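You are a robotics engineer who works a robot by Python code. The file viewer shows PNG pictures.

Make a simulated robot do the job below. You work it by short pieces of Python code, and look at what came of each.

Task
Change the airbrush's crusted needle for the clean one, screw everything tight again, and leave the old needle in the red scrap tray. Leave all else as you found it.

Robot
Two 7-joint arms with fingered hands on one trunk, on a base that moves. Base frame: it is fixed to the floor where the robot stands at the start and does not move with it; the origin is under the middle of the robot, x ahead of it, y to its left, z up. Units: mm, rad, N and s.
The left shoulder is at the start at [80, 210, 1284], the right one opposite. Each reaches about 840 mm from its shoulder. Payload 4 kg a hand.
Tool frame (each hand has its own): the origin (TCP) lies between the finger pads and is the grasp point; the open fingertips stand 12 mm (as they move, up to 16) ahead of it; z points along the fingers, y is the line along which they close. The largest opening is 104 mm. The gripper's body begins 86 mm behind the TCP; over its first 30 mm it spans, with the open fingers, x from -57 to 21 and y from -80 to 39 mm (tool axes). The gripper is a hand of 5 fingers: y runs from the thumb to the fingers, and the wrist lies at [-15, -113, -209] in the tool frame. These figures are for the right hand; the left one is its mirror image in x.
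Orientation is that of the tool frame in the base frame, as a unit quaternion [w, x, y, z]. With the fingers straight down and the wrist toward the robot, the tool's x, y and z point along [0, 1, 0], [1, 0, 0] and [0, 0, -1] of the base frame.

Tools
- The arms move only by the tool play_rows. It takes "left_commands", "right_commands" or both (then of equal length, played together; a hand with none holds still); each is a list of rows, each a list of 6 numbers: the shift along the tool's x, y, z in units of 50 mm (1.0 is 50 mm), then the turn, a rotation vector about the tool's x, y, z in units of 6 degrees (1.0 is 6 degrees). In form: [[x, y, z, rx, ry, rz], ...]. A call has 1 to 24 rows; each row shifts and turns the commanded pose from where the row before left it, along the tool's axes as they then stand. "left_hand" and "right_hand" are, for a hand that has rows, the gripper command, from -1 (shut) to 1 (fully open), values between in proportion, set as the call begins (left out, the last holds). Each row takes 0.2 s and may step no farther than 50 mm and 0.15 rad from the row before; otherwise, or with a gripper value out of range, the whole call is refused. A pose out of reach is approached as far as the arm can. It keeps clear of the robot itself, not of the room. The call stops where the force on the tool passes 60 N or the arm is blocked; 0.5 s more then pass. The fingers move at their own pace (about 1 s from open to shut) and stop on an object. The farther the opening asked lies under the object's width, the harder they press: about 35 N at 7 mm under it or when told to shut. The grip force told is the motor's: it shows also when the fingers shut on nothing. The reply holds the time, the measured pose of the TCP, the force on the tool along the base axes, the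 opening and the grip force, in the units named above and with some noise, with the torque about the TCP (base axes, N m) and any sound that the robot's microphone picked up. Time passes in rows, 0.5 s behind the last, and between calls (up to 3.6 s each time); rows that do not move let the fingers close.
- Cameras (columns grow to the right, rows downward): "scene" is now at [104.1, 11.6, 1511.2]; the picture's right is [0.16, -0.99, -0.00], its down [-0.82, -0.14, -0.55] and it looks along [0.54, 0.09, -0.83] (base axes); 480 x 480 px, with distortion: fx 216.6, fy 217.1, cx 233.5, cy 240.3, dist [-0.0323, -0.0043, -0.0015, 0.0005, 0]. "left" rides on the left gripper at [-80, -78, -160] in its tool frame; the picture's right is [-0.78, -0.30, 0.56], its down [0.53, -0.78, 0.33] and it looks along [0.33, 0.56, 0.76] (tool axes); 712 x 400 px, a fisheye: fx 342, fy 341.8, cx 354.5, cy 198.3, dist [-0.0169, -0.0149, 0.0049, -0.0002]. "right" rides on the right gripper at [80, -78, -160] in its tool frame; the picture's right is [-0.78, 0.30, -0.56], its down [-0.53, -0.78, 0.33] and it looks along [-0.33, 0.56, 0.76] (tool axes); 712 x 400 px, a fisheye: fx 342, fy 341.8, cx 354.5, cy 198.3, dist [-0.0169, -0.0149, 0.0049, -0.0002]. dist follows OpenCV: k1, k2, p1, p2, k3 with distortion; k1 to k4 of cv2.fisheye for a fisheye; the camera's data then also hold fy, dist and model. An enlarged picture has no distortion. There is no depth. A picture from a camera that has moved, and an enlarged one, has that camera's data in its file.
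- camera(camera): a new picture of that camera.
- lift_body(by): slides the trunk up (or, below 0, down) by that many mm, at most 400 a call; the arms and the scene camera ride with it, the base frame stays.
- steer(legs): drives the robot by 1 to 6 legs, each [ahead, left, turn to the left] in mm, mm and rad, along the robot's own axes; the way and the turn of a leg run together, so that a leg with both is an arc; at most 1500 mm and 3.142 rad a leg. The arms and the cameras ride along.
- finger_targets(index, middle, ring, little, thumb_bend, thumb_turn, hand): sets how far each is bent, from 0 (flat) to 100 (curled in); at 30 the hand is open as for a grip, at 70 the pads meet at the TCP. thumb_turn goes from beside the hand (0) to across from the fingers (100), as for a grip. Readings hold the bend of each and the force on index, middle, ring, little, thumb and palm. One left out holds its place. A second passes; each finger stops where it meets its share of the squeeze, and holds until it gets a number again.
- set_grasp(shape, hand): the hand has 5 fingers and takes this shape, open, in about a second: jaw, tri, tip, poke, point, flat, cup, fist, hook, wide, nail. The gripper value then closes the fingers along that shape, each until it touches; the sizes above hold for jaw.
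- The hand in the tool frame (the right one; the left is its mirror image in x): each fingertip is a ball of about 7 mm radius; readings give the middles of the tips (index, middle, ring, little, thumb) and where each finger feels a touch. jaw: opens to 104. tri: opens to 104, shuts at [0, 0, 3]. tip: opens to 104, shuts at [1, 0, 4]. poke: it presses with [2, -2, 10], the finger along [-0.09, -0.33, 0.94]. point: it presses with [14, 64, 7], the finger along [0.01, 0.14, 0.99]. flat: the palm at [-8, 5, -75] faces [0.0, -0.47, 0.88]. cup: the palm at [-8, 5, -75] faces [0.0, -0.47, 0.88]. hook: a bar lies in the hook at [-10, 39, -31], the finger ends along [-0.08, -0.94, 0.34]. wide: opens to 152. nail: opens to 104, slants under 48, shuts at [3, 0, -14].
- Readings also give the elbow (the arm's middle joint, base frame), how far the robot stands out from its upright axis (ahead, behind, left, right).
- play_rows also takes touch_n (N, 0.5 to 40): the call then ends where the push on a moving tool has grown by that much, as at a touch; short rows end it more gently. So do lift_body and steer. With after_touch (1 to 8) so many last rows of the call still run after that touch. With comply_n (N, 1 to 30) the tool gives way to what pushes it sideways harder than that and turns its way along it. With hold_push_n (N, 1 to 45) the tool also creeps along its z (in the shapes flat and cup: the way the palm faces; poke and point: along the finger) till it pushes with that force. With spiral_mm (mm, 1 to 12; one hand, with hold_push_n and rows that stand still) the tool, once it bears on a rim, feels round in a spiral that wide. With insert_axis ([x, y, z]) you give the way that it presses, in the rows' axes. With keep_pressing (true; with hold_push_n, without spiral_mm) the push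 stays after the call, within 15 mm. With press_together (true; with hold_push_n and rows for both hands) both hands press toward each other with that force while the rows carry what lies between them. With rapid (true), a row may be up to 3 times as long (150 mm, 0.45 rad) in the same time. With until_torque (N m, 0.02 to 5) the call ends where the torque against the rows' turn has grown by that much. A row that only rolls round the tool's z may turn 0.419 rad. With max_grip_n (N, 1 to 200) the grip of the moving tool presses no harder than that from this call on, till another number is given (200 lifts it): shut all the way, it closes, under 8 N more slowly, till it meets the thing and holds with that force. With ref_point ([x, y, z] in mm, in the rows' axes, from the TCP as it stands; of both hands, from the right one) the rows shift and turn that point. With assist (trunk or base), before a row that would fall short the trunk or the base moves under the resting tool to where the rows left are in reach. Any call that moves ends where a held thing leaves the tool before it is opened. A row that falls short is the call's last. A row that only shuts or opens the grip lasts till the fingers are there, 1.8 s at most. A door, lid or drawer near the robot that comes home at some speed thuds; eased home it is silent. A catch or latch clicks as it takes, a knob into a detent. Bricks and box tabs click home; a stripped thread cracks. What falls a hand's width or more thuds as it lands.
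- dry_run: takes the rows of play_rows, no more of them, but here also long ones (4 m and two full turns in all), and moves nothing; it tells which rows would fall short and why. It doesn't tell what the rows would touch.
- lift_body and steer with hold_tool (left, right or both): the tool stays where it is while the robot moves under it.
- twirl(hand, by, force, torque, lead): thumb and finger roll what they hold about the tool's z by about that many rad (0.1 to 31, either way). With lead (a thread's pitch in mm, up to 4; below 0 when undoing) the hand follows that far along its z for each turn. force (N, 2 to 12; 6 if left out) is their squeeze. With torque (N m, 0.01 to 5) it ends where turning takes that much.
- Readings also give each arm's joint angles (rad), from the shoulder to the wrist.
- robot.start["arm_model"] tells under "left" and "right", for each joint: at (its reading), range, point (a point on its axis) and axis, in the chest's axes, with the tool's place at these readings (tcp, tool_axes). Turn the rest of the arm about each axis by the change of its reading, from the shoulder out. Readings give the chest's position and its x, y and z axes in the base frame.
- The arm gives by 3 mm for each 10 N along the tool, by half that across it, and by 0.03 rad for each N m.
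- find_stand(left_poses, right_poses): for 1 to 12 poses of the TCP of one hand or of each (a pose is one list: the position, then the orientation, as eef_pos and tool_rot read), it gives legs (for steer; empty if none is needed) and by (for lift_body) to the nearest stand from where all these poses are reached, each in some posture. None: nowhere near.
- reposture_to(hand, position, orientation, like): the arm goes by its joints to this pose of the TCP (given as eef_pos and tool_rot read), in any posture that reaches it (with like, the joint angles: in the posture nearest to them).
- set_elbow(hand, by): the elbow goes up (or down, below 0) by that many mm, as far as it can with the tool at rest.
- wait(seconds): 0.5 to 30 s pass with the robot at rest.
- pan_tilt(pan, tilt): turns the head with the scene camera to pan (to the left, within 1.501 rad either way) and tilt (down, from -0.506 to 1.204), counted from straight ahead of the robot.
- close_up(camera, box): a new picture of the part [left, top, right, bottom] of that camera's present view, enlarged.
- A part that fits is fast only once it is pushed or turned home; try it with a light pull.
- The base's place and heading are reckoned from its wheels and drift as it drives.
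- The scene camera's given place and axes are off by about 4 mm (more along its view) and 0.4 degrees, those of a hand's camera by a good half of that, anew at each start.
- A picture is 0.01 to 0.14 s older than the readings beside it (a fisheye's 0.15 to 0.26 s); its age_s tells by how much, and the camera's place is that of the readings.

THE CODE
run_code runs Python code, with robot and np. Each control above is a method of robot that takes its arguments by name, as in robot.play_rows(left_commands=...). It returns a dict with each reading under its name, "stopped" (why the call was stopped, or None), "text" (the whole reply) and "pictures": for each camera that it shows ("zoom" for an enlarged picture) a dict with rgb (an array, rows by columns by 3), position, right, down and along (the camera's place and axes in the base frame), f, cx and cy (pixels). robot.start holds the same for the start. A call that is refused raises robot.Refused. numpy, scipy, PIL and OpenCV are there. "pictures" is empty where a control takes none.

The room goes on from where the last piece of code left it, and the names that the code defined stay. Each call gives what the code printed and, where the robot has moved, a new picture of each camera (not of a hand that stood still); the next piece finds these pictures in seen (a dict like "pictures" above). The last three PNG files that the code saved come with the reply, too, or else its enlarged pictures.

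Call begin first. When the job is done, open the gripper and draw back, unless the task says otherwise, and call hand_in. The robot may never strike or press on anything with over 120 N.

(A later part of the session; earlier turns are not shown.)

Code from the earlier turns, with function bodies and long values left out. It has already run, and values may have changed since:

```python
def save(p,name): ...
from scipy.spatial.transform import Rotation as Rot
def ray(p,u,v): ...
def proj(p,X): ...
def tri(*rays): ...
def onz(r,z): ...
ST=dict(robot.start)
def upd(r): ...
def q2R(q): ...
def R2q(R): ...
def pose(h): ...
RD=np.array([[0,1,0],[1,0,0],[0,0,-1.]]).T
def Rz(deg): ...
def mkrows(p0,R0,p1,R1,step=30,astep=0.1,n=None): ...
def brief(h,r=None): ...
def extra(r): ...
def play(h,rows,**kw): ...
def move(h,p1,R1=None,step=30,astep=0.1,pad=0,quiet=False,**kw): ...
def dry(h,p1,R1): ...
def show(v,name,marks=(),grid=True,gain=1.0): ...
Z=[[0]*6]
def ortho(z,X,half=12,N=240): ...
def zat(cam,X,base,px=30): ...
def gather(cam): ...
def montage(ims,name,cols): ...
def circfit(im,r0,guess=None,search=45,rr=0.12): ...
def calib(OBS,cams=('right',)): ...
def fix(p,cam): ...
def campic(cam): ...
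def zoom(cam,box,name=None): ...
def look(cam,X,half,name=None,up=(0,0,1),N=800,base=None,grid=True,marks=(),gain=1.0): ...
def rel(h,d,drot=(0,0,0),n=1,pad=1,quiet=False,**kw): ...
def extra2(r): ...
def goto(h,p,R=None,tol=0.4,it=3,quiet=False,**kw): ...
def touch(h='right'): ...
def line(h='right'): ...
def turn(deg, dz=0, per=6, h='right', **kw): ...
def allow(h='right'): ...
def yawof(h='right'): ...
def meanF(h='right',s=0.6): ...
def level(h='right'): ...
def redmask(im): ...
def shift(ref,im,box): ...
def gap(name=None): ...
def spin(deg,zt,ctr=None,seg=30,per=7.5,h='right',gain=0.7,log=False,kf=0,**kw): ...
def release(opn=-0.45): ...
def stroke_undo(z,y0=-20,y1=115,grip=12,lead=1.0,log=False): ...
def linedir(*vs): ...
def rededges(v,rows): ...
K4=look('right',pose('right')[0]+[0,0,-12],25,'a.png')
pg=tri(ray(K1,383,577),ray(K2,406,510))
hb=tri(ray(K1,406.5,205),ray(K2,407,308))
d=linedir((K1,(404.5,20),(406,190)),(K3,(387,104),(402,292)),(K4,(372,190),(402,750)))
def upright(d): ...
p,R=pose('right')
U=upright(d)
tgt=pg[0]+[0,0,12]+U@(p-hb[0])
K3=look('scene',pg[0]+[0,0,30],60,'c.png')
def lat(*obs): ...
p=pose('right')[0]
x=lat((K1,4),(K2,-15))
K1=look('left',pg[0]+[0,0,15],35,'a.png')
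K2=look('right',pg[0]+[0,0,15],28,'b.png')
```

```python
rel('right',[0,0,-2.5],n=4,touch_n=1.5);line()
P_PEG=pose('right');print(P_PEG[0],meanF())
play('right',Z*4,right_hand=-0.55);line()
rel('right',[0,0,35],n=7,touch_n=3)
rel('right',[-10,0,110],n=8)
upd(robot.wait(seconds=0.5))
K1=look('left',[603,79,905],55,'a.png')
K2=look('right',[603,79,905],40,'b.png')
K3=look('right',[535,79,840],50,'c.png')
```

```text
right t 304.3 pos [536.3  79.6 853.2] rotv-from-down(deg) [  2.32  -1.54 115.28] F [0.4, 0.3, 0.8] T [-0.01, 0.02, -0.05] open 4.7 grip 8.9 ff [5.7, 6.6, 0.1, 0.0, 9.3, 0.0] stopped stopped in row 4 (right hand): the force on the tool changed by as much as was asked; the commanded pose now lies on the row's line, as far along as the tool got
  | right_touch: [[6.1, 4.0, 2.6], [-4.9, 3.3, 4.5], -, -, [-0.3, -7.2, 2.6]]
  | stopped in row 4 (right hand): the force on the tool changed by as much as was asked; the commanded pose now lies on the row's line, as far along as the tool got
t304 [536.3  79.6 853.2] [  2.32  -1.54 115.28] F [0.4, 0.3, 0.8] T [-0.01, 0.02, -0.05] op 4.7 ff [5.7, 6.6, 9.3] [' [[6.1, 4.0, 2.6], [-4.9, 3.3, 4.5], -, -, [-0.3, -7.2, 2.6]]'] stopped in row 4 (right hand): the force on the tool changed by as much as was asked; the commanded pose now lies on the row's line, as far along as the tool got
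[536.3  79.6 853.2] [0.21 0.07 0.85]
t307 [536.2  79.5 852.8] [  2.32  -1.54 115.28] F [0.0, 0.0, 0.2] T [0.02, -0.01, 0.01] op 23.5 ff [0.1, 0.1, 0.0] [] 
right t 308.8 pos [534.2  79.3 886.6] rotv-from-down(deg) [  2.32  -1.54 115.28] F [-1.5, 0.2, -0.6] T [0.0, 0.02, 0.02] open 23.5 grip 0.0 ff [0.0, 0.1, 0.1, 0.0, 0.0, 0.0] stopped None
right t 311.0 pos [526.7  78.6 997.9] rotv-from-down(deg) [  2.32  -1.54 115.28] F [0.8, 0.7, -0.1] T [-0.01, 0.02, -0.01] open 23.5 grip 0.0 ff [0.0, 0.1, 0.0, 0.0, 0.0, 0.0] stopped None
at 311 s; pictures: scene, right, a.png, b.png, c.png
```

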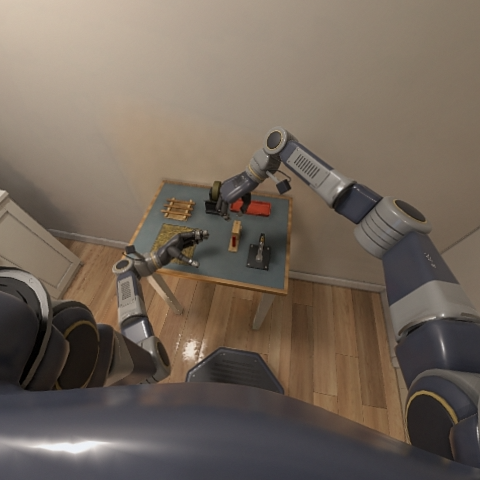

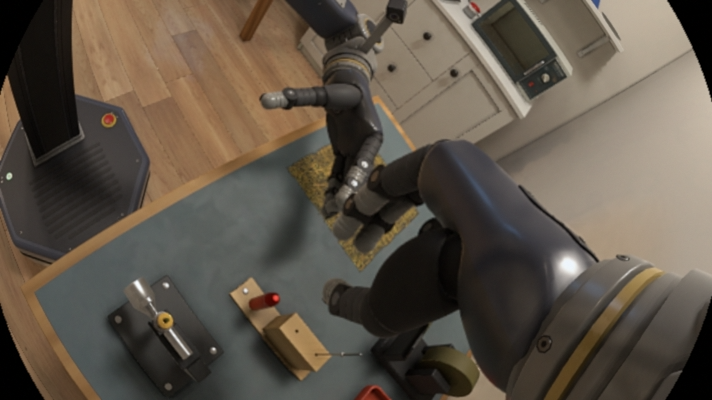

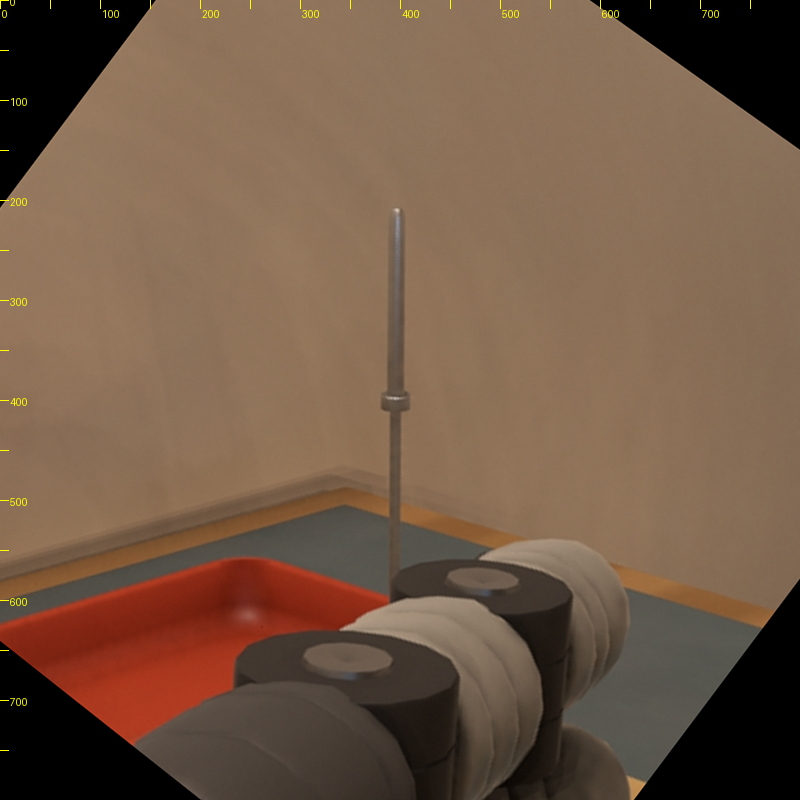

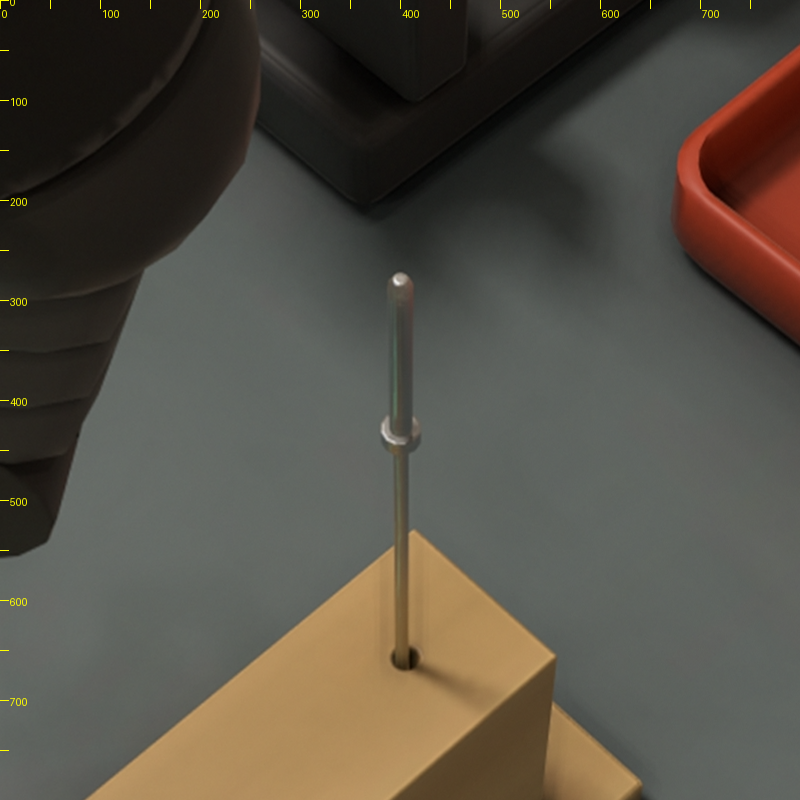

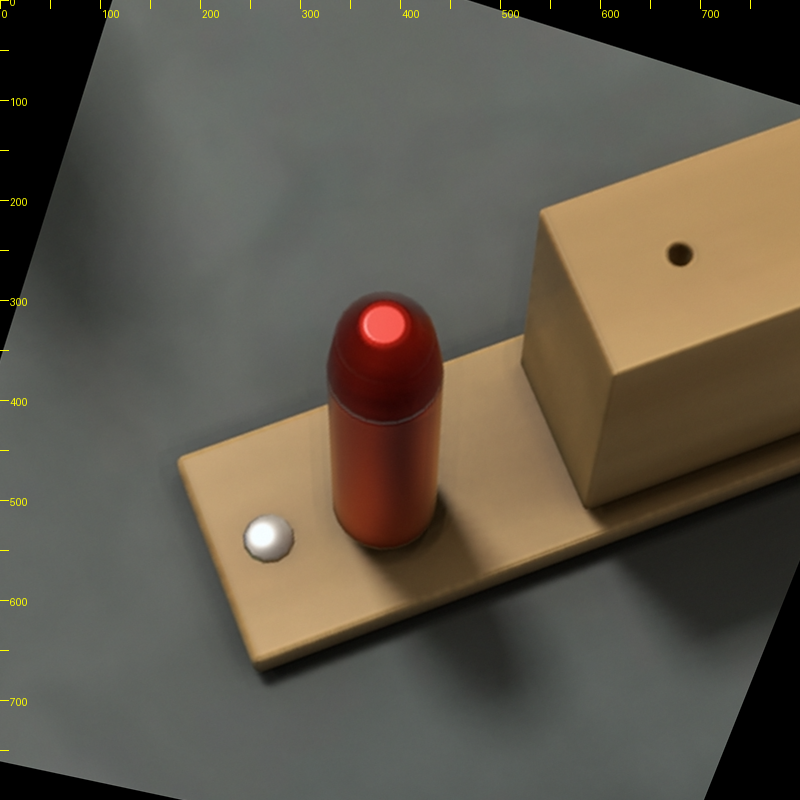

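```python
print('clean top',tri(ray(K1,397,209),ray(K2,400,280)),'collar',tri(ray(K1,395.5,397),ray(K2,400.5,431)))
print('handle top on peg',onz(ray(K3,384,325),870.5))
move('right',[489.2,-18.8,1005],Rz(-20)@RD,astep=0.14,pad=1,right_hand=-0.55)
goto('right',[489.2,-18.8,975],Rz(-20)@RD,it=1)
goto('right',[489.2,-18.8,940.5],Rz(-20)@RD,step=6,touch_n=3)
upd(robot.wait(seconds=0.5));print(ST['right_fingertips'])
N0=look('left',[488,-18,940],30,'a.png')
N1=look('right',[489,-19,940],25,'b.png')
```

```text
clean top (array([602.34,  78.04, 930.44]), [1.91, 1.91]) collar (array([602.54,  78.08, 904.25]), [1.9, 1.9])
handle top on peg [532.21  77.06 870.5 ]
right t 316.1 pos [ 487.7  -18.8 1003.6] rotv-from-down(deg) [  0.33   0.   -20.2 ] F [0.2, 0.1, 0.5] T [0.02, -0.02, -0.05] open 23.5 grip 0.1 ff [0.1, 0.1, 0.0, 0.0, 0.0, 0.0] stopped None
  | right joints allow a turn about the tool's z of: [1.571, -4.189]
right t 317.5 pos [489.5 -19.3 974.2] rotv-from-down(deg) [ -0.33   0.33 -19.79] F [1.2, -0.3, -0.3] T [-0.02, -0.03, -0.02] open 23.5 grip 0.0 ff [0.0, 0.0, 0.0, 0.0, 0.0, 0.1] stopped None
right t 321.6 pos [488.9 -18.5 942.4] rotv-from-down(deg) [  0.    -0.16 -19.95] F [0.2, -0.1, -0.9] T [0.03, 0.02, 0.02] open 23.5 grip 0.2 ff [0.0, 0.0, 0.0, 0.0, 0.1, 0.0] stopped None
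[[9.3, 17.7, 4.0], [-8.3, 18.3, 4.5], [-25.4, -7.1, -55.1], [-35.9, -7.5, -62.4], [-0.2, -19.9, 2.7]]
at 322 s; pictures: scene, right, a.png, b.png
```

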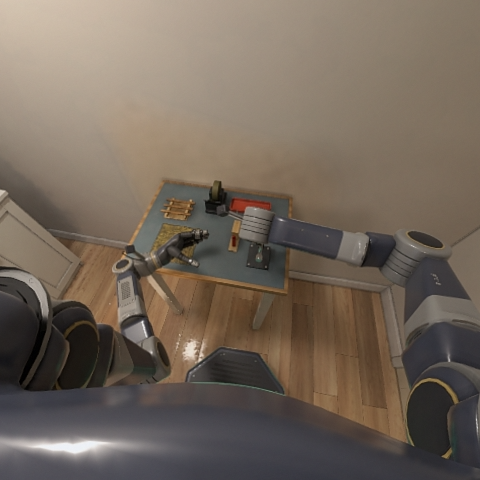

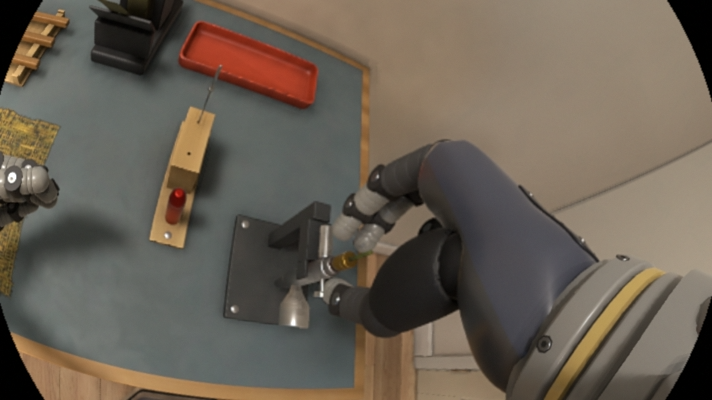

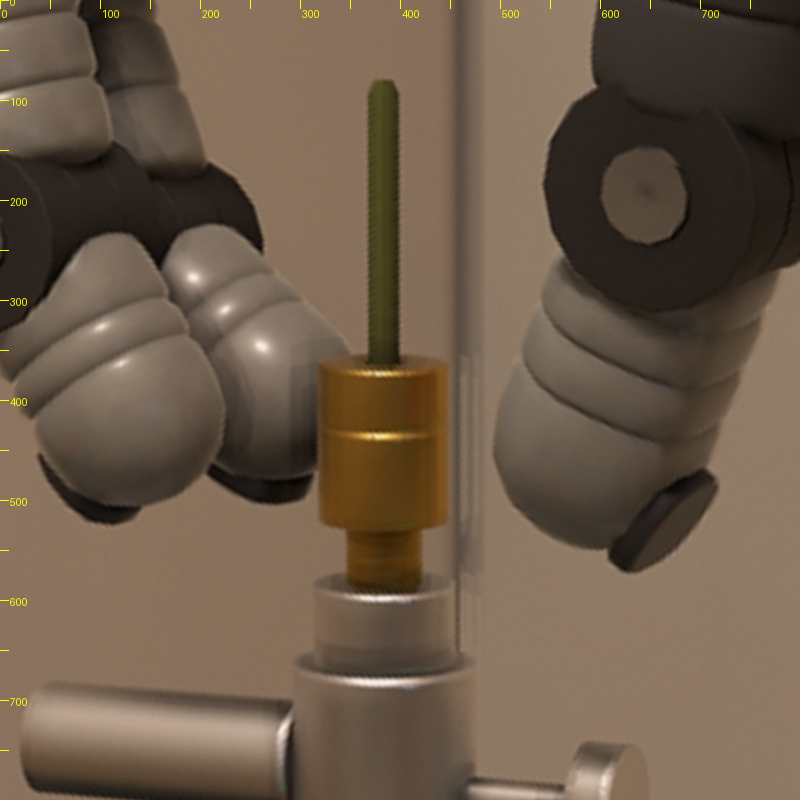

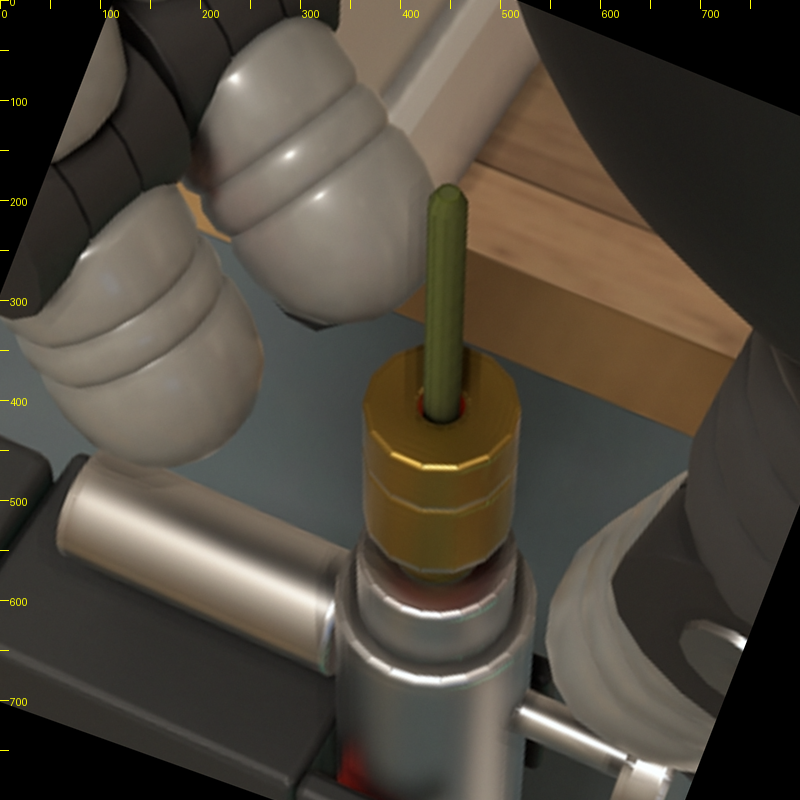

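```python
rel('right',[0,0,-1.5],quiet=True)
play('right',Z*8,right_hand=-1,max_grip_n=10);line()
print(meanF());line();print(ST['right_fingertips'])
N0=look('left',[488,-18,940],30,'a.png')
N1=look('right',[489,-19,940],25,'b.png')
```

```text
t326 [488.6 -18.9 939.6] [  0.    -0.16 -19.95] F [-0.3, -0.8, -0.4] T [-0.01, 0.0, 0.02] op 0.0 ff [2.9, 5.8, 6.6] [' [[4.0, 3.2, 2.7], [-4.9, 1.3, 5.0], -, -, [0.0, -3.0, 2.8]]'] 
[-0.66 -1.07  0.3 ]
t326 [488.6 -18.9 939.6] [  0.    -0.16 -19.95] F [-0.2, -1.3, 0.0] T [-0.03, -0.04, 0.04] op 0.0 ff [3.0, 5.7, 6.7] [' [[4.4, 3.2, 3.2], [-5.0, 1.7, 5.4], -, -, [-0.5, -4.1, 3.2]]'] 
[[9.0, 5.7, 3.5], [-9.5, 5.1, 4.5], [-25.3, -4.0, -66.5], [-37.9, -6.7, -69.6], [0.3, -9.9, 3.4]]
at 326 s; pictures: scene, right, a.png, b.png
```

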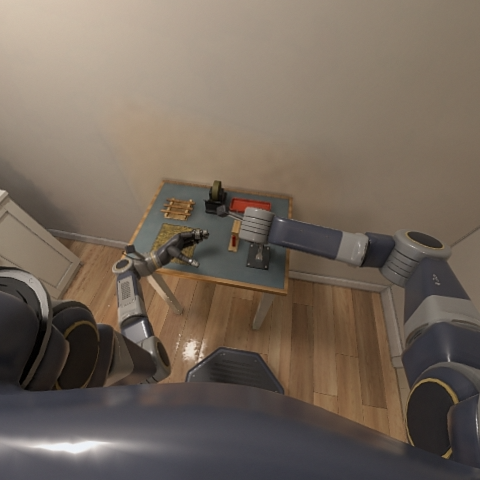

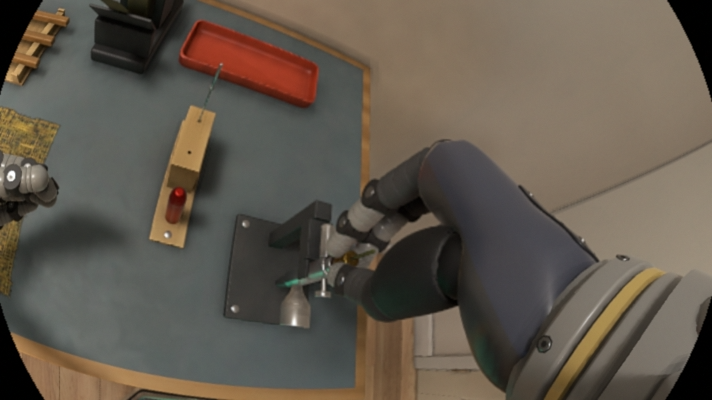

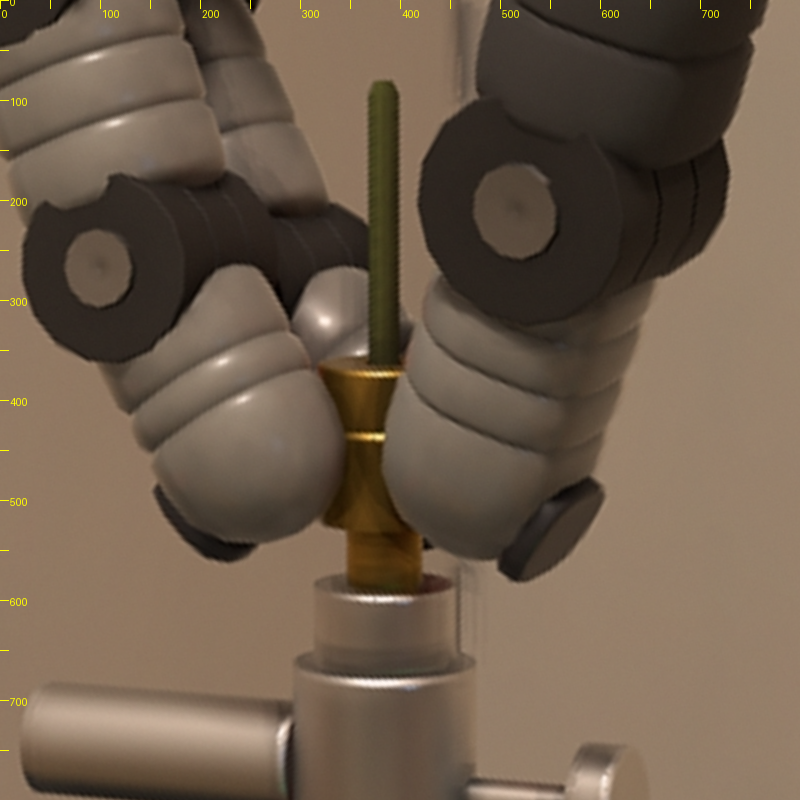

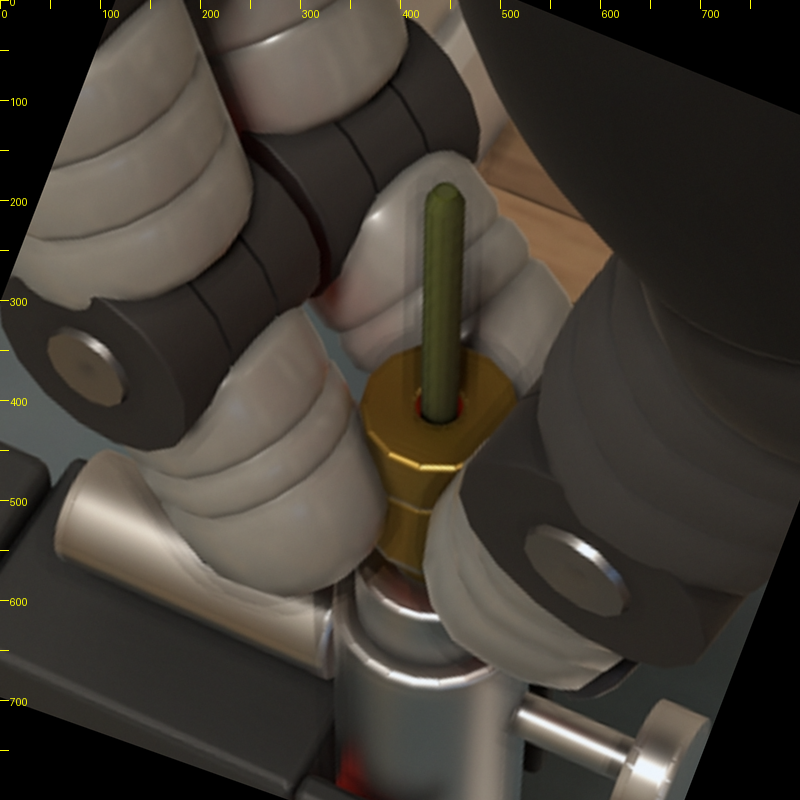

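```python
REFN=N0
def brass(im):
    im=im.astype(float);return (im[...,2]<0.42*im[...,0])&(im[...,1]>0.45*im[...,0])&(im[...,1]<0.85*im[...,0])&(im[...,0]>45)
def nuth(name=None):
    v=look('left',[488,-18,940],30,name)
    dx,dy,s=shift(REFN['rgb'],v['rgb'],(40,660,680,780))
    m=brass(v['rgb'])
    c=383+dx
    a=m[:,c-50:c-25].mean(1)>0.6;b=m[:,c+25:c+50].mean(1)>0.6
    ia=np.where(a)[0];ib=np.where(b)[0]
    top=[round((362+dy-i[0])*v['mmpp'],2) if len(i) else None for i in (ia,ib)]
    return top,round(s,2),v
print(nuth()[:2])
ZN=940.
spin(135,ZN+0.2,kf=0.25,log=True)
release(-0.55)
spin(-135,ZN,seg=50,per=8);upd(robot.wait(seconds=0.5));line()
print(nuth('a.png')[:2])
```

```text
([np.float64(-0.53), np.float64(-13.28)], 1.0)
t327 [487.9 -18.3 940.1] [ 0.24 -0.41  6.81] F [-2.9, -2.7, -0.3] T [-0.02, -0.02, -0.01] op 0.0 ff [3.0, 7.1, 7.9] [' [[4.0, 3.6, 2.7], [-4.5, 2.8, 3.0], -, -, [1.4, -4.3, 2.6]]'] 
t329 [485.9 -19.7 939.6] [ 0.33  0.   34.05] F [-5.6, -1.6, -0.1] T [-0.02, -0.01, 0.0] op 0.0 ff [3.3, 3.4, 7.6] [' [[3.2, 2.9, 2.7], [-5.9, 1.9, 1.3], -, -, [1.2, -1.3, 1.9]]'] 
t330 [485.7 -23.1 940.1] [ 0.17  0.17 60.93] F [-5.5, -3.8, 0.6] T [-0.03, -0.01, -0.01] op 0.0 ff [0.2, 3.1, 7.4] [' [-, [-6.4, 6.8, -3.0], -, -, [1.3, 1.3, 0.8]]'] 
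t331 [487.5 -25.3 941.6] [-0.09 -0.09 87.36] F [1.4, -7.7, 0.9] T [0.03, -0.02, -0.01] op 0.0 ff [1.5, 5.0, 5.9] [' [[3.1, 6.9, 1.5], [-6.2, 4.8, -1.9], -, -, [0.8, 2.3, 1.1]]'] 
t332 [489.7 -25.1 940. ] [  0.     0.   114.37] F [3.2, -6.4, 5.2] T [0.0, 0.04, -0.03] op 0.0 ff [0.0, 7.4, 0.0] [' [-, [-6.5, 3.3, -2.7], -, -, -]'] 
t340 [488.4 -18.9 939.4] [ -0.57  -0.41 -20.2 ] F [-0.9, -0.5, -0.8] T [-0.01, 0.02, 0.03] op 24.2 ff [0.1, 0.0, 0.1] [] 
([np.float64(-0.45), np.float64(-0.45)], 0.98)
at 340 s; pictures: scene, right, a.png
```

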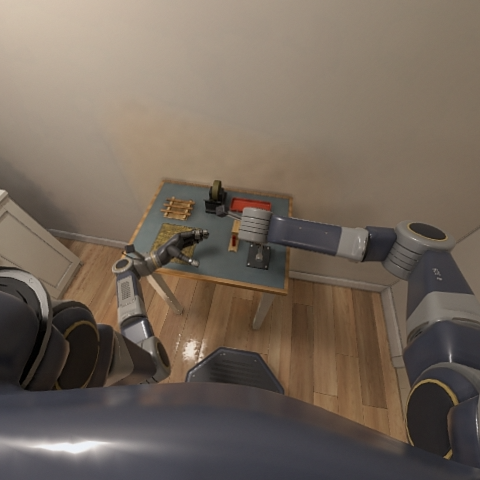

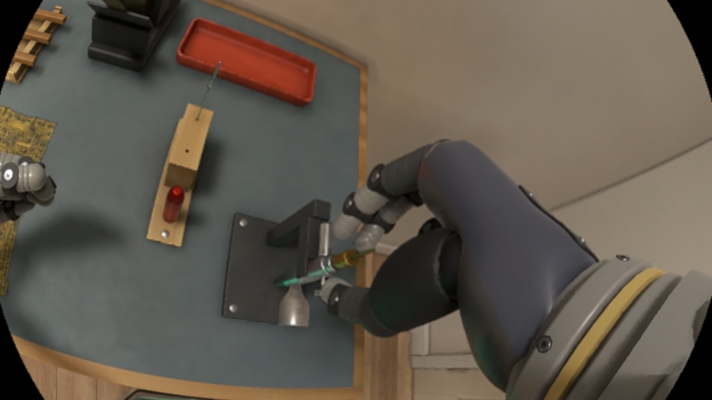

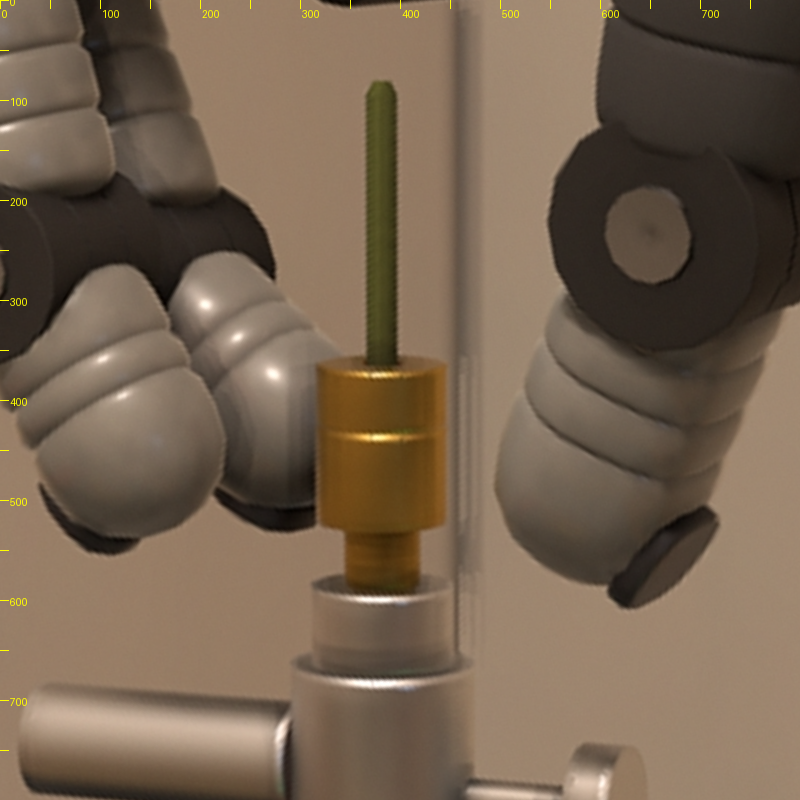

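```python
AX=np.array([488.9,-18.7])
goto('right',[AX[0],AX[1],ZN],Rz(-20)@RD,tol=0.5,max_grip_n=14)
def ft(i,m,t,**kw):
    r=upd(robot.finger_targets(index=i,middle=m,thumb_bend=t,hand='right',**kw));return r
def line2():
    line();print('    ',ST['right_bend'],[ST['right_fingertips'][k] for k in(0,1,4)],ST['right_grasp_force'])
def meanT(n=6):
    T=[];F=[]
    for i in range(n):
        r=upd(robot.wait(seconds=0.5));T.append(r['right_torque']);F.append(r['right_mean force'])
    return np.mean(F,0),np.mean(T,0)
np.set_printoptions(precision=3)
print(meanT())
for b in [(66,66,65),(69,69,67),(71,71,69)]:
    ft(*b);line2()
print(meanT())
N1=look('right',[489,-19,940],15,'b.png')
```

```text
right t 342.5 pos [488.6 -19.6 939.5] rotv-from-down(deg) [  0.16   0.   -19.79] F [-0.2, 0.5, -0.2] T [-0.01, 0.03, 0.01] open 24.2 grip 0.1 ff [0.0, 0.1, 0.0, 0.0, 0.0, 0.1] stopped None
(array([-0.108, -0.03 , -0.078]), array([ 0.007, -0.002,  0.005]))
t346 [488.7 -19.6 939.5] [  0.163   0.    -19.791] F [0.7, -0.1, -0.2] T [0.02, -0.03, 0.03] op 12.7 ff [0.0, 0.1, 0.0] [] 
     [66.0, 66.0, 95.0, 96.0, 64.0, 100.0] [[6.7, 11.6, 4.7], [-11.4, 12.5, 4.3], [0.0, -15.1, 2.4]] 0.0
t348 [489.1 -19.9 940.5] [  0.163   0.    -19.791] F [1.6, 1.0, -0.7] T [0.01, 0.0, 0.04] op 6.7 ff [2.0, 0.0, 0.0] [' [[1.5, 5.1, 4.0], -, -, -, -]'] 
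     [68.0, 69.0, 95.0, 96.0, 67.0, 100.0] [[6.8, 9.4, 4.3], [-10.3, 7.8, 3.9], [-0.3, -11.9, 3.5]] 1.0
t349 [489.  -18.6 940.3] [  0.163   0.    -19.791] F [2.1, 2.7, -0.1] T [-0.01, -0.02, -0.03] op 3.3 ff [5.4, 0.9, 3.4] [' [[3.1, 3.6, 3.5], [-4.2, 3.3, 1.3], -, -, [-0.7, -2.3, 3.4]]'] 
     [69.0, 71.0, 95.0, 96.0, 69.0, 100.0] [[6.6, 7.9, 3.6], [-10.6, 4.3, 2.2], [0.0, -9.5, 2.8]] 5.1
(array([2.368, 2.445, 0.113]), array([ 0.01 , -0.007,  0.022]))
at 352 s; pictures: scene, right, b.png
```

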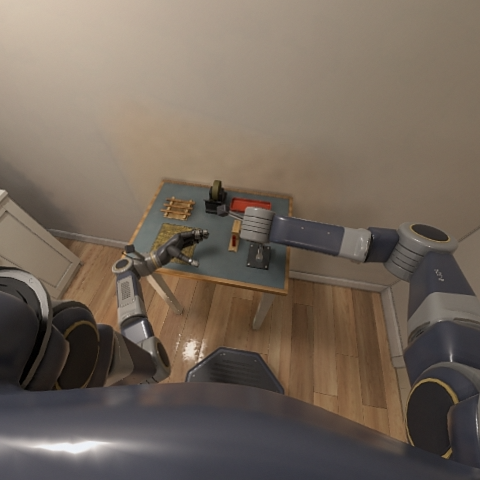

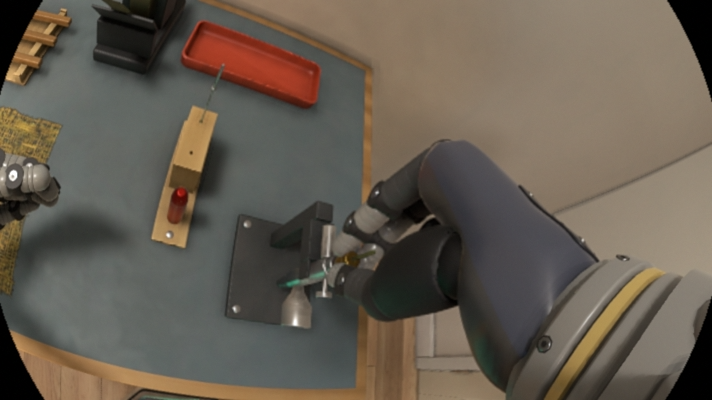

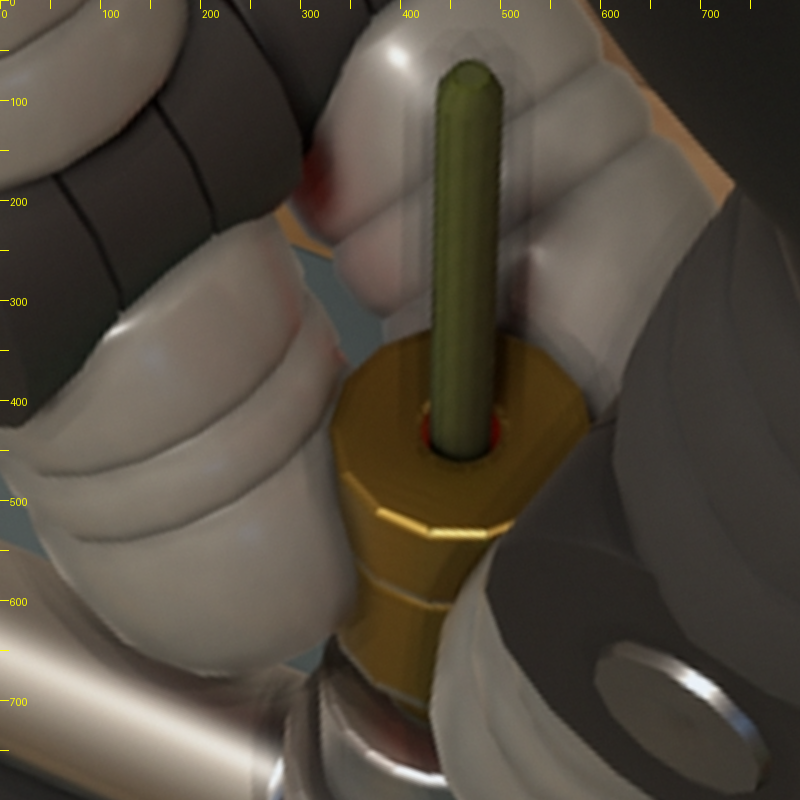

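```python
ft(73,72,71);line2()
F0,T0=meanT();print(F0,T0)
def tooltop(half=8,N=300,z=942.):
    p,R=pose('right')
    return look('right',[p[0],p[1],z],half,N=N)['rgb']
ims=[tooltop()]
ctr=pose('right')[0][:2]
for i in range(5):
    spin(8,ZN,ctr=ctr,per=4,gain=0.5);line2();print('      ',meanT(4))
    ims.append(tooltop())
montage(ims,'a.png',3)
```

```text
t353 [489.1 -19.  940.2] [  0.244   0.081 -19.791] F [1.1, 2.5, -0.5] T [0.04, -0.05, 0.0] op 3.8 ff [4.3, 0.6, 3.4] [' [[3.2, 4.3, 2.5], [-4.7, 2.4, 0.6], -, -, [-1.2, -4.3, 2.9]]'] 
     [70.0, 71.0, 95.0, 96.0, 69.0, 100.0] [[5.9, 8.4, 3.1], [-11.0, 3.5, 0.8], [0.0, -9.5, 2.8]] 4.3
[-1.037  2.693 -0.035] [ 0.015  0.002 -0.015]
t357 [486.1 -17.5 940.2] [ -0.081   0.243 -11.929] F [-2.7, 3.1, -0.9] T [-0.01, 0.01, 0.01] op 1.9 ff [5.2, 1.9, 7.8] [' [[2.7, 6.1, 3.0], [-5.7, 2.9, -2.2], -, -, [-0.3, -1.2, 3.2]]'] 
     [70.0, 74.0, 95.0, 96.0, 70.0, 100.0] [[7.9, 8.0, 2.9], [-10.7, -1.5, -2.2], [1.1, -7.4, 2.6]] 7.6
       (array([-2.15 ,  3.542, -0.033]), array([ 0.033,  0.01 , -0.033]))
t360 [487.3 -17.4 940.2] [-0.081  0.405 -4.212] F [-4.0, 2.4, 0.1] T [0.0, 0.0, 0.0] op 2.5 ff [7.8, 7.4, 2.8] [' [[2.7, 6.5, 2.8], [-4.7, 1.9, 1.2], -, -, [-0.9, -3.3, 1.8]]'] 
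     [70.0, 73.0, 95.0, 96.0, 68.0, 100.0] [[8.5, 7.3, 2.9], [-9.8, -0.5, -2.4], [0.2, -9.0, 2.7]] 9.4
       (array([-4.678,  2.122,  1.488]), array([-0.007,  0.005,  0.005]))
t363 [487.1 -18.7 941.4] [0.162 0.    4.05 ] F [-0.3, 1.5, -0.2] T [-0.02, -0.01, -0.03] op 2.6 ff [4.2, 1.7, 4.5] [' [[2.6, 3.3, 1.5], [-5.7, 1.1, 0.1], -, -, [-0.7, -2.8, 3.3]]'] 
     [71.0, 72.0, 95.0, 96.0, 69.0, 100.0] [[6.3, 6.2, 1.7], [-11.2, 2.6, 1.0], [-0.5, -9.5, 2.9]] 5.3
       (array([-1.107,  2.045, -0.122]), array([0.007, 0.015, 0.005]))
t366 [487.5 -17.5 940.9] [ 0.     0.    11.929] F [-1.5, 0.1, -0.1] T [0.01, 0.0, 0.0] op 2.0 ff [3.6, 2.4, 4.7] [' [[2.3, 3.9, 1.9], [-6.4, 0.5, 1.5], -, -, [-0.1, -3.5, 2.6]]'] 
     [71.0, 72.0, 95.0, 96.0, 69.0, 100.0] [[6.3, 6.2, 1.7], [-11.1, 1.5, 1.1], [-0.5, -9.5, 2.9]] 5.2
       (array([-0.998, -0.158,  0.695]), array([-0.003,  0.023, -0.015]))
t368 [487.3 -18.  940.4] [ 0.     0.163 20.11 ] F [-0.7, 0.0, -0.4] T [0.02, 0.05, -0.03] op 1.6 ff [4.4, 3.2, 3.9] [' [[4.3, 3.4, 2.7], [-5.1, 4.0, 1.1], -, -, [0.1, -2.0, 2.9]]'] 
     [71.0, 71.0, 95.0, 96.0, 70.0, 100.0] [[7.2, 7.2, 3.3], [-10.0, 6.0, 1.1], [-1.3, -7.7, 2.9]] 5.6
       (array([-0.738, -0.41 ,  0.16 ]), array([-0.007, -0.005, -0.025]))
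at 370 s; pictures: scene, right, a.png
```

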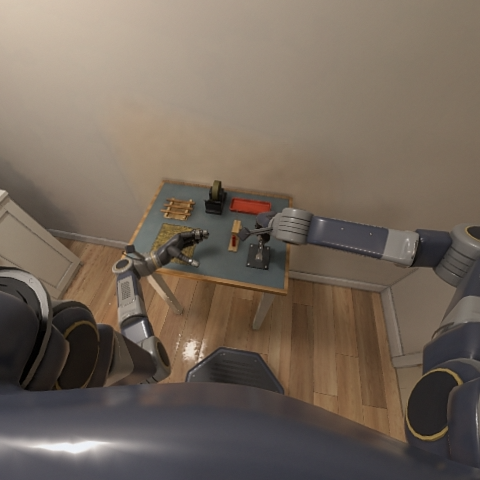

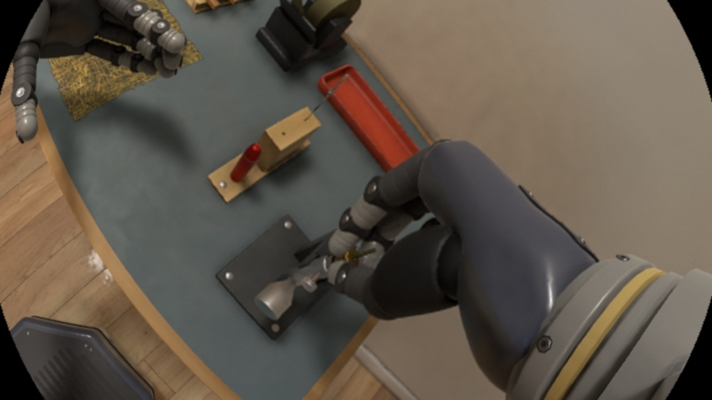

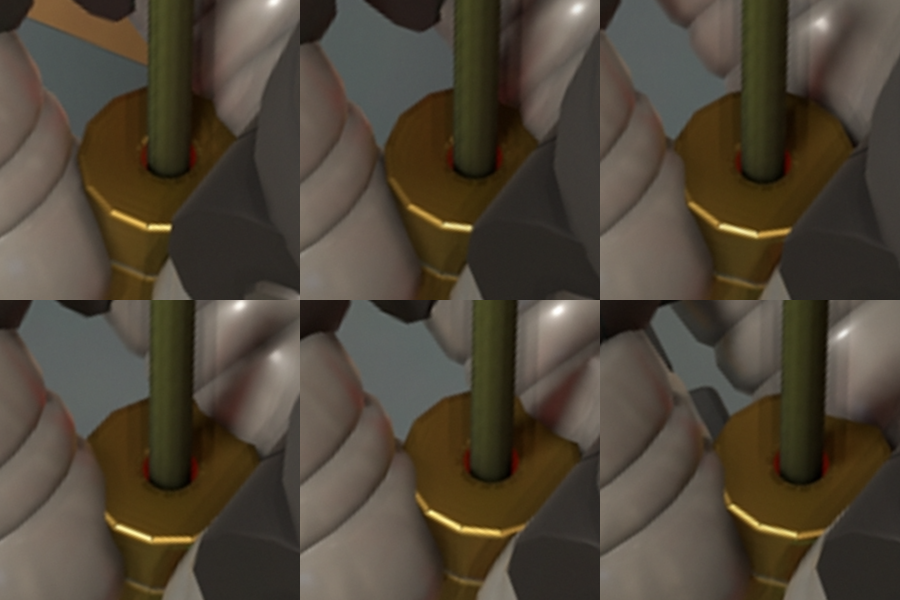

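```python
ft(64,64,63)
goto('right',[488.3,-18.4,ZN],Rz(0)@RD,tol=0.5,max_grip_n=35)
ft(68,68,67);line2()
ft(72,71,70);line2()
ft(74,72,72);line2()
print(meanT())
ims=[tooltop()]
N1=look('right',[489,-19,940],15,'b.png')
```

```text
right t 374.9 pos [487.6 -21.  940.4] rotv-from-down(deg) [ 0.243 -0.081 -0.162] F [-0.4, 0.7, -0.7] T [-0.01, 0.02, 0.02] open 17.6 grip 0.1 ff [0.1, 0.0, 0.0, 0.0, 0.0, 0.1] stopped None
t376 [488.9 -20.  940.8] [ 0.324 -0.162 -0.162] F [1.9, 0.8, 0.2] T [0.0, -0.01, 0.0] op 7.2 ff [2.5, 0.1, 0.1] [' [[4.7, 4.7, 3.9], -, -, -, -]'] 
     [68.0, 68.0, 95.0, 96.0, 67.0, 100.0] [[4.9, 8.8, 4.4], [-11.0, 9.0, 4.0], [-0.9, -11.8, 3.0]] 1.6
t378 [490.5 -14.2 940.1] [ 0.567 -0.243  0.243] F [7.9, 10.8, -0.5] T [0.08, -0.01, 0.05] op 0.1 ff [19.3, 4.0, 0.0] [' [[-0.5, 2.0, 1.5], [-8.0, 3.4, 2.4], -, -, -]'] 
     [71.0, 70.0, 95.0, 96.0, 70.0, 100.0] [[1.6, 3.5, 2.2], [-11.1, 6.8, 2.3], [6.0, -1.7, 1.9]] 11.7
t379 [486.5 -17.5 943.1] [ 0.486 -0.162  0.162] F [-3.7, 2.5, 3.1] T [0.0, -0.01, -0.03] op 1.0 ff [2.0, 0.1, 0.1] [' [[2.8, 4.5, 2.5], -, -, -, -]'] 
     [70.0, 74.0, 95.0, 96.0, 68.0, 100.0] [[9.1, 7.1, 3.5], [-10.0, -2.8, -3.4], [0.3, -6.8, 2.6]] 0.8
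(array([-2.607, -0.213,  1.133]), array([ 0.002,  0.005, -0.003]))
at 382 s; pictures: scene, right, b.png
```

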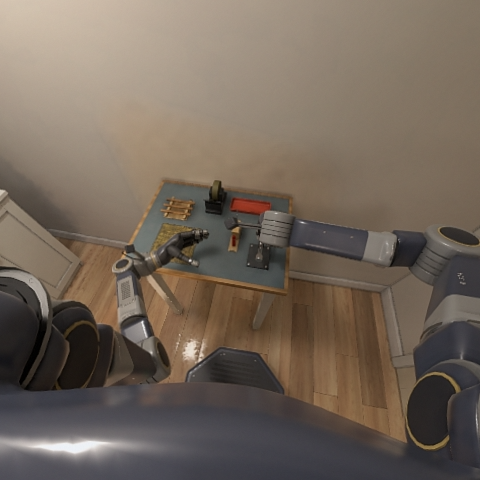

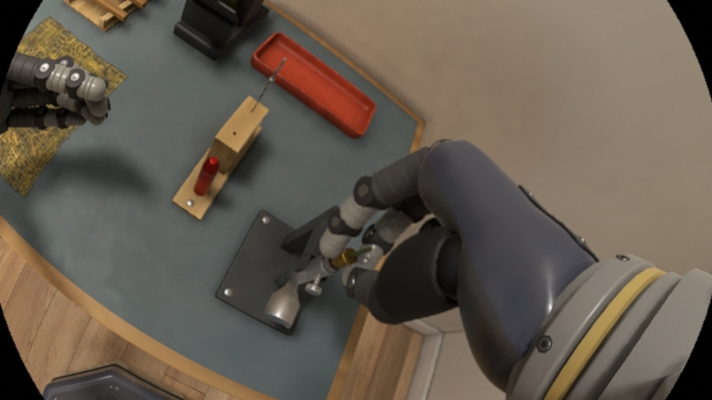

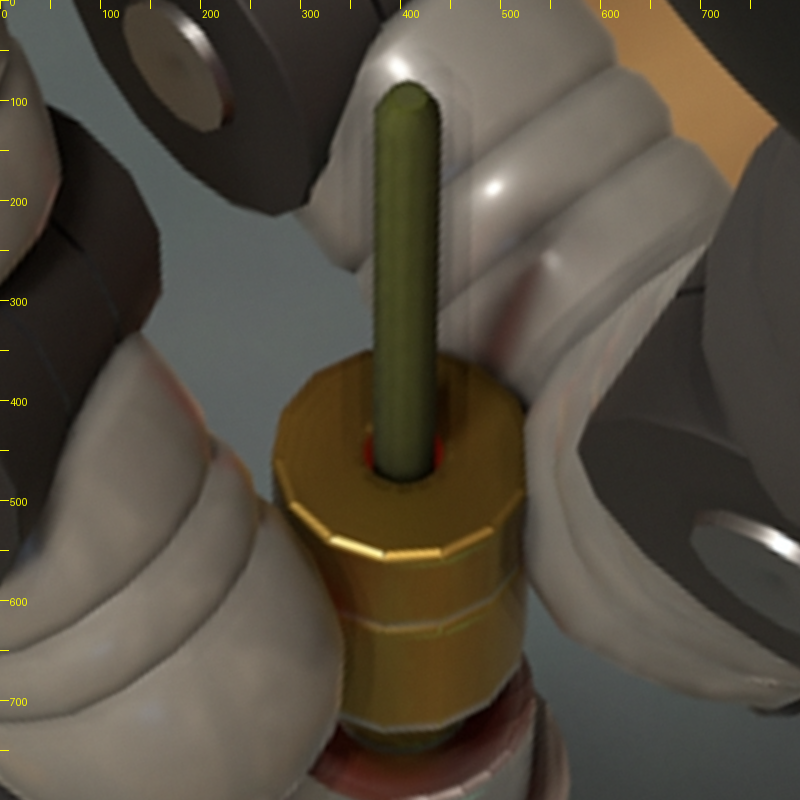

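```python
np.set_printoptions(precision=2)
play('right',Z*4,right_hand=-0.5,max_grip_n=10);line2();print(ST['right_shape'],ST['right_joint angles'],ST['right_elbow'])
rel('right',[0,0,50],n=6,touch_n=4)
p0=pose('right')[0];c=np.zeros(3)
for d in [(0,0,0),(0,0,0),(.5,0,0),(.5,0,0),(.5,0,0),(-.5,0,0),(-.5,0,0),(-.5,0,0),(0,.5,0),(0,.5,0),(0,.5,0),(0,-.5,0),(0,-.5,0),(0,-.5,0),(0,0,-1),(0,0,-1),(0,0,-1),(0,0,1),(0,0,1),(0,0,1)]:
    rel('right',d,pad=1,quiet=True);c+=d;p,R=pose('right')
    a=p-p0-c;j=ST['right_joint angles']
    upd(robot.wait(seconds=1));b=pose('right')[0]-p0-c
    print(d,a,b,np.degrees(Rot.from_matrix(R@RD.T).as_rotvec()),j,ST['chest position'])
```

```text
t383 [487.5 -20.4 940.7] [ 0.24 -0.08  0.  ] F [0.1, -0.4, -0.1] T [0.02, 0.01, 0.02] op 26.0 ff [0.0, 0.0, 0.0] [] 
     [60.0, 60.0, 95.0, 96.0, 61.0, 100.0] [[8.8, 20.0, 4.3], [-9.2, 20.1, 3.9], [-0.7, -20.5, 2.9]] 0.1
tri [0.379, 1.223, -1.763, 1.71, 0.543, -1.356, 1.51] [336.5, -332.4, 1182.2]
right t 385.6 pos [487.5 -20.  989.6] rotv-from-down(deg) [ 0.32 -0.16  0.  ] F [0.1, -0.1, -1.5] T [0.0, -0.01, -0.02] open 26.0 grip 0.1 ff [0.0, 0.0, 0.1, 0.0, 0.1, 0.0] stopped None
(0, 0, 0) [ 0.2 -0.1 -0.1] [ 0.3 -0.1  0.1] [ 0.24 -0.08  0.  ] [0.375, 1.332, -1.669, 1.775, 0.668, -1.44, 1.48] [3.2, -0.4, 1277.4]
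(0, 0, 0) [ 0.2 -0.1  0.1] [ 0.3 -0.1  0.1] [ 0.24 -0.08  0.  ] [0.374, 1.332, -1.669, 1.775, 0.668, -1.44, 1.48] [3.2, -0.4, 1277.4]
(0.5, 0, 0) [-0.2 -0.1  0.1] [-0.3 -0.1  0.1] [ 0.24 -0.08  0.  ] [0.374, 1.332, -1.669, 1.775, 0.668, -1.44, 1.48] [3.2, -0.4, 1277.4]
(0.5, 0, 0) [ 0.2 -0.1  0.7] [0.  0.  0.8] [ 0.24 -0.08  0.  ] [0.374, 1.33, -1.669, 1.77, 0.668, -1.436, 1.478] [3.2, -0.4, 1277.4]
(0.5, 0, 0) [-0.5  0.   0.8] [-0.5  0.   0.8] [ 0.24 -0.08  0.  ] [0.374, 1.33, -1.669, 1.77, 0.668, -1.436, 1.478] [3.2, -0.4, 1277.4]
(-0.5, 0, 0) [0.  0.  0.8] [0.  0.  0.8] [ 0.24 -0.08  0.  ] [0.374, 1.33, -1.669, 1.77, 0.668, -1.436, 1.478] [3.2, -0.4, 1277.4]
(-0.5, 0, 0) [0.5 0.  0.8] [0.5 0.  0.8] [ 0.24 -0.08  0.  ] [0.374, 1.33, -1.669, 1.77, 0.668, -1.436, 1.478] [3.2, -0.4, 1277.4]
(-0.5, 0, 0) [-0.3  0.7  0.2] [-0.2  0.6  0.2] [ 0.16 -0.32 -0.16] [0.372, 1.33, -1.667, 1.775, 0.668, -1.442, 1.482] [3.2, -0.4, 1277.4]
(0, 0.5, 0) [-0.2  0.1  0.2] [-0.2  0.1  0.2] [ 0.16 -0.16 -0.16] [0.372, 1.33, -1.669, 1.775, 0.668, -1.442, 1.48] [3.2, -0.4, 1277.4]
(0, 0.5, 0) [-0.1 -0.3 -0.3] [-0.2 -0.8 -0.1] [ 0.16 -0.32 -0.16] [0.372, 1.33, -1.669, 1.773, 0.667, -1.442, 1.48] [3.2, -0.4, 1277.4]
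(0, 0.5, 0) [-0.1 -1.3 -0.1] [-0.1 -1.3 -0.1] [ 0.16 -0.16 -0.16] [0.372, 1.33, -1.669, 1.773, 0.667, -1.442, 1.482] [3.2, -0.4, 1277.4]
(0, -0.5, 0) [-0.1 -0.8 -0.1] [-0.1 -0.8 -0.1] [ 0.16 -0.16 -0.16] [0.372, 1.33, -1.669, 1.773, 0.667, -1.442, 1.482] [3.2, -0.4, 1277.4]
(0, -0.5, 0) [-0.1 -0.3 -0.1] [-0.1 -0.3 -0.1] [ 0.16 -0.16 -0.16] [0.372, 1.33, -1.669, 1.773, 0.667, -1.442, 1.482] [3.2, -0.4, 1277.4]
(0, -0.5, 0) [-0.1  0.2 -0.1] [-0.1  0.2 -0.1] [ 0.16 -0.16 -0.16] [0.372, 1.33, -1.669, 1.773, 0.667, -1.442, 1.482] [3.2, -0.4, 1277.4]
(0, 0, -1) [-0.3  0.3 -0.2] [-0.4  0.5 -0.2] [ 0.16 -0.32 -0.16] [0.375, 1.326, -1.67, 1.777, 0.663, -1.44, 1.482] [3.2, -0.4, 1277.4]
(0, 0, -1) [-0.4  0.9 -0.2] [-0.6  0.9 -0.2] [ 0.16 -0.16 -0.16] [0.374, 1.325, -1.672, 1.77, 0.661, -1.436, 1.48] [3.2, -0.4, 1277.4]
(0, 0, -1) [ 0.3 -0.5 -0.3] [ 0.3 -0.3 -0.3] [ 0.16 -0.16 -0.16] [0.375, 1.323, -1.676, 1.772, 0.658, -1.435, 1.482] [3.2, -0.4, 1277.4]
(0, 0, 1) [ 0.3 -0.7 -0.7] [ 0.3 -0.7 -0.7] [ 0.16 -0.16 -0.16] [0.374, 1.325, -1.67, 1.772, 0.661, -1.438, 1.48] [3.2, -0.4, 1277.4]
(0, 0, 1) [0.8 1.4 0.6] [0.8 1.4 0.6] [ 0.16 -0.16 -0.16] [0.374, 1.326, -1.667, 1.773, 0.665, -1.44, 1.478] [3.2, -0.4, 1277.4]
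(0, 0, 1) [ 0.9  1.5 -0.1] [1.  1.5 0. ] [ 0.16 -0.16 -0.16] [0.374, 1.326, -1.667, 1.773, 0.665, -1.442, 1.478] [3.2, -0.4, 1277.4]
at 416 s; pictures: scene, right
```

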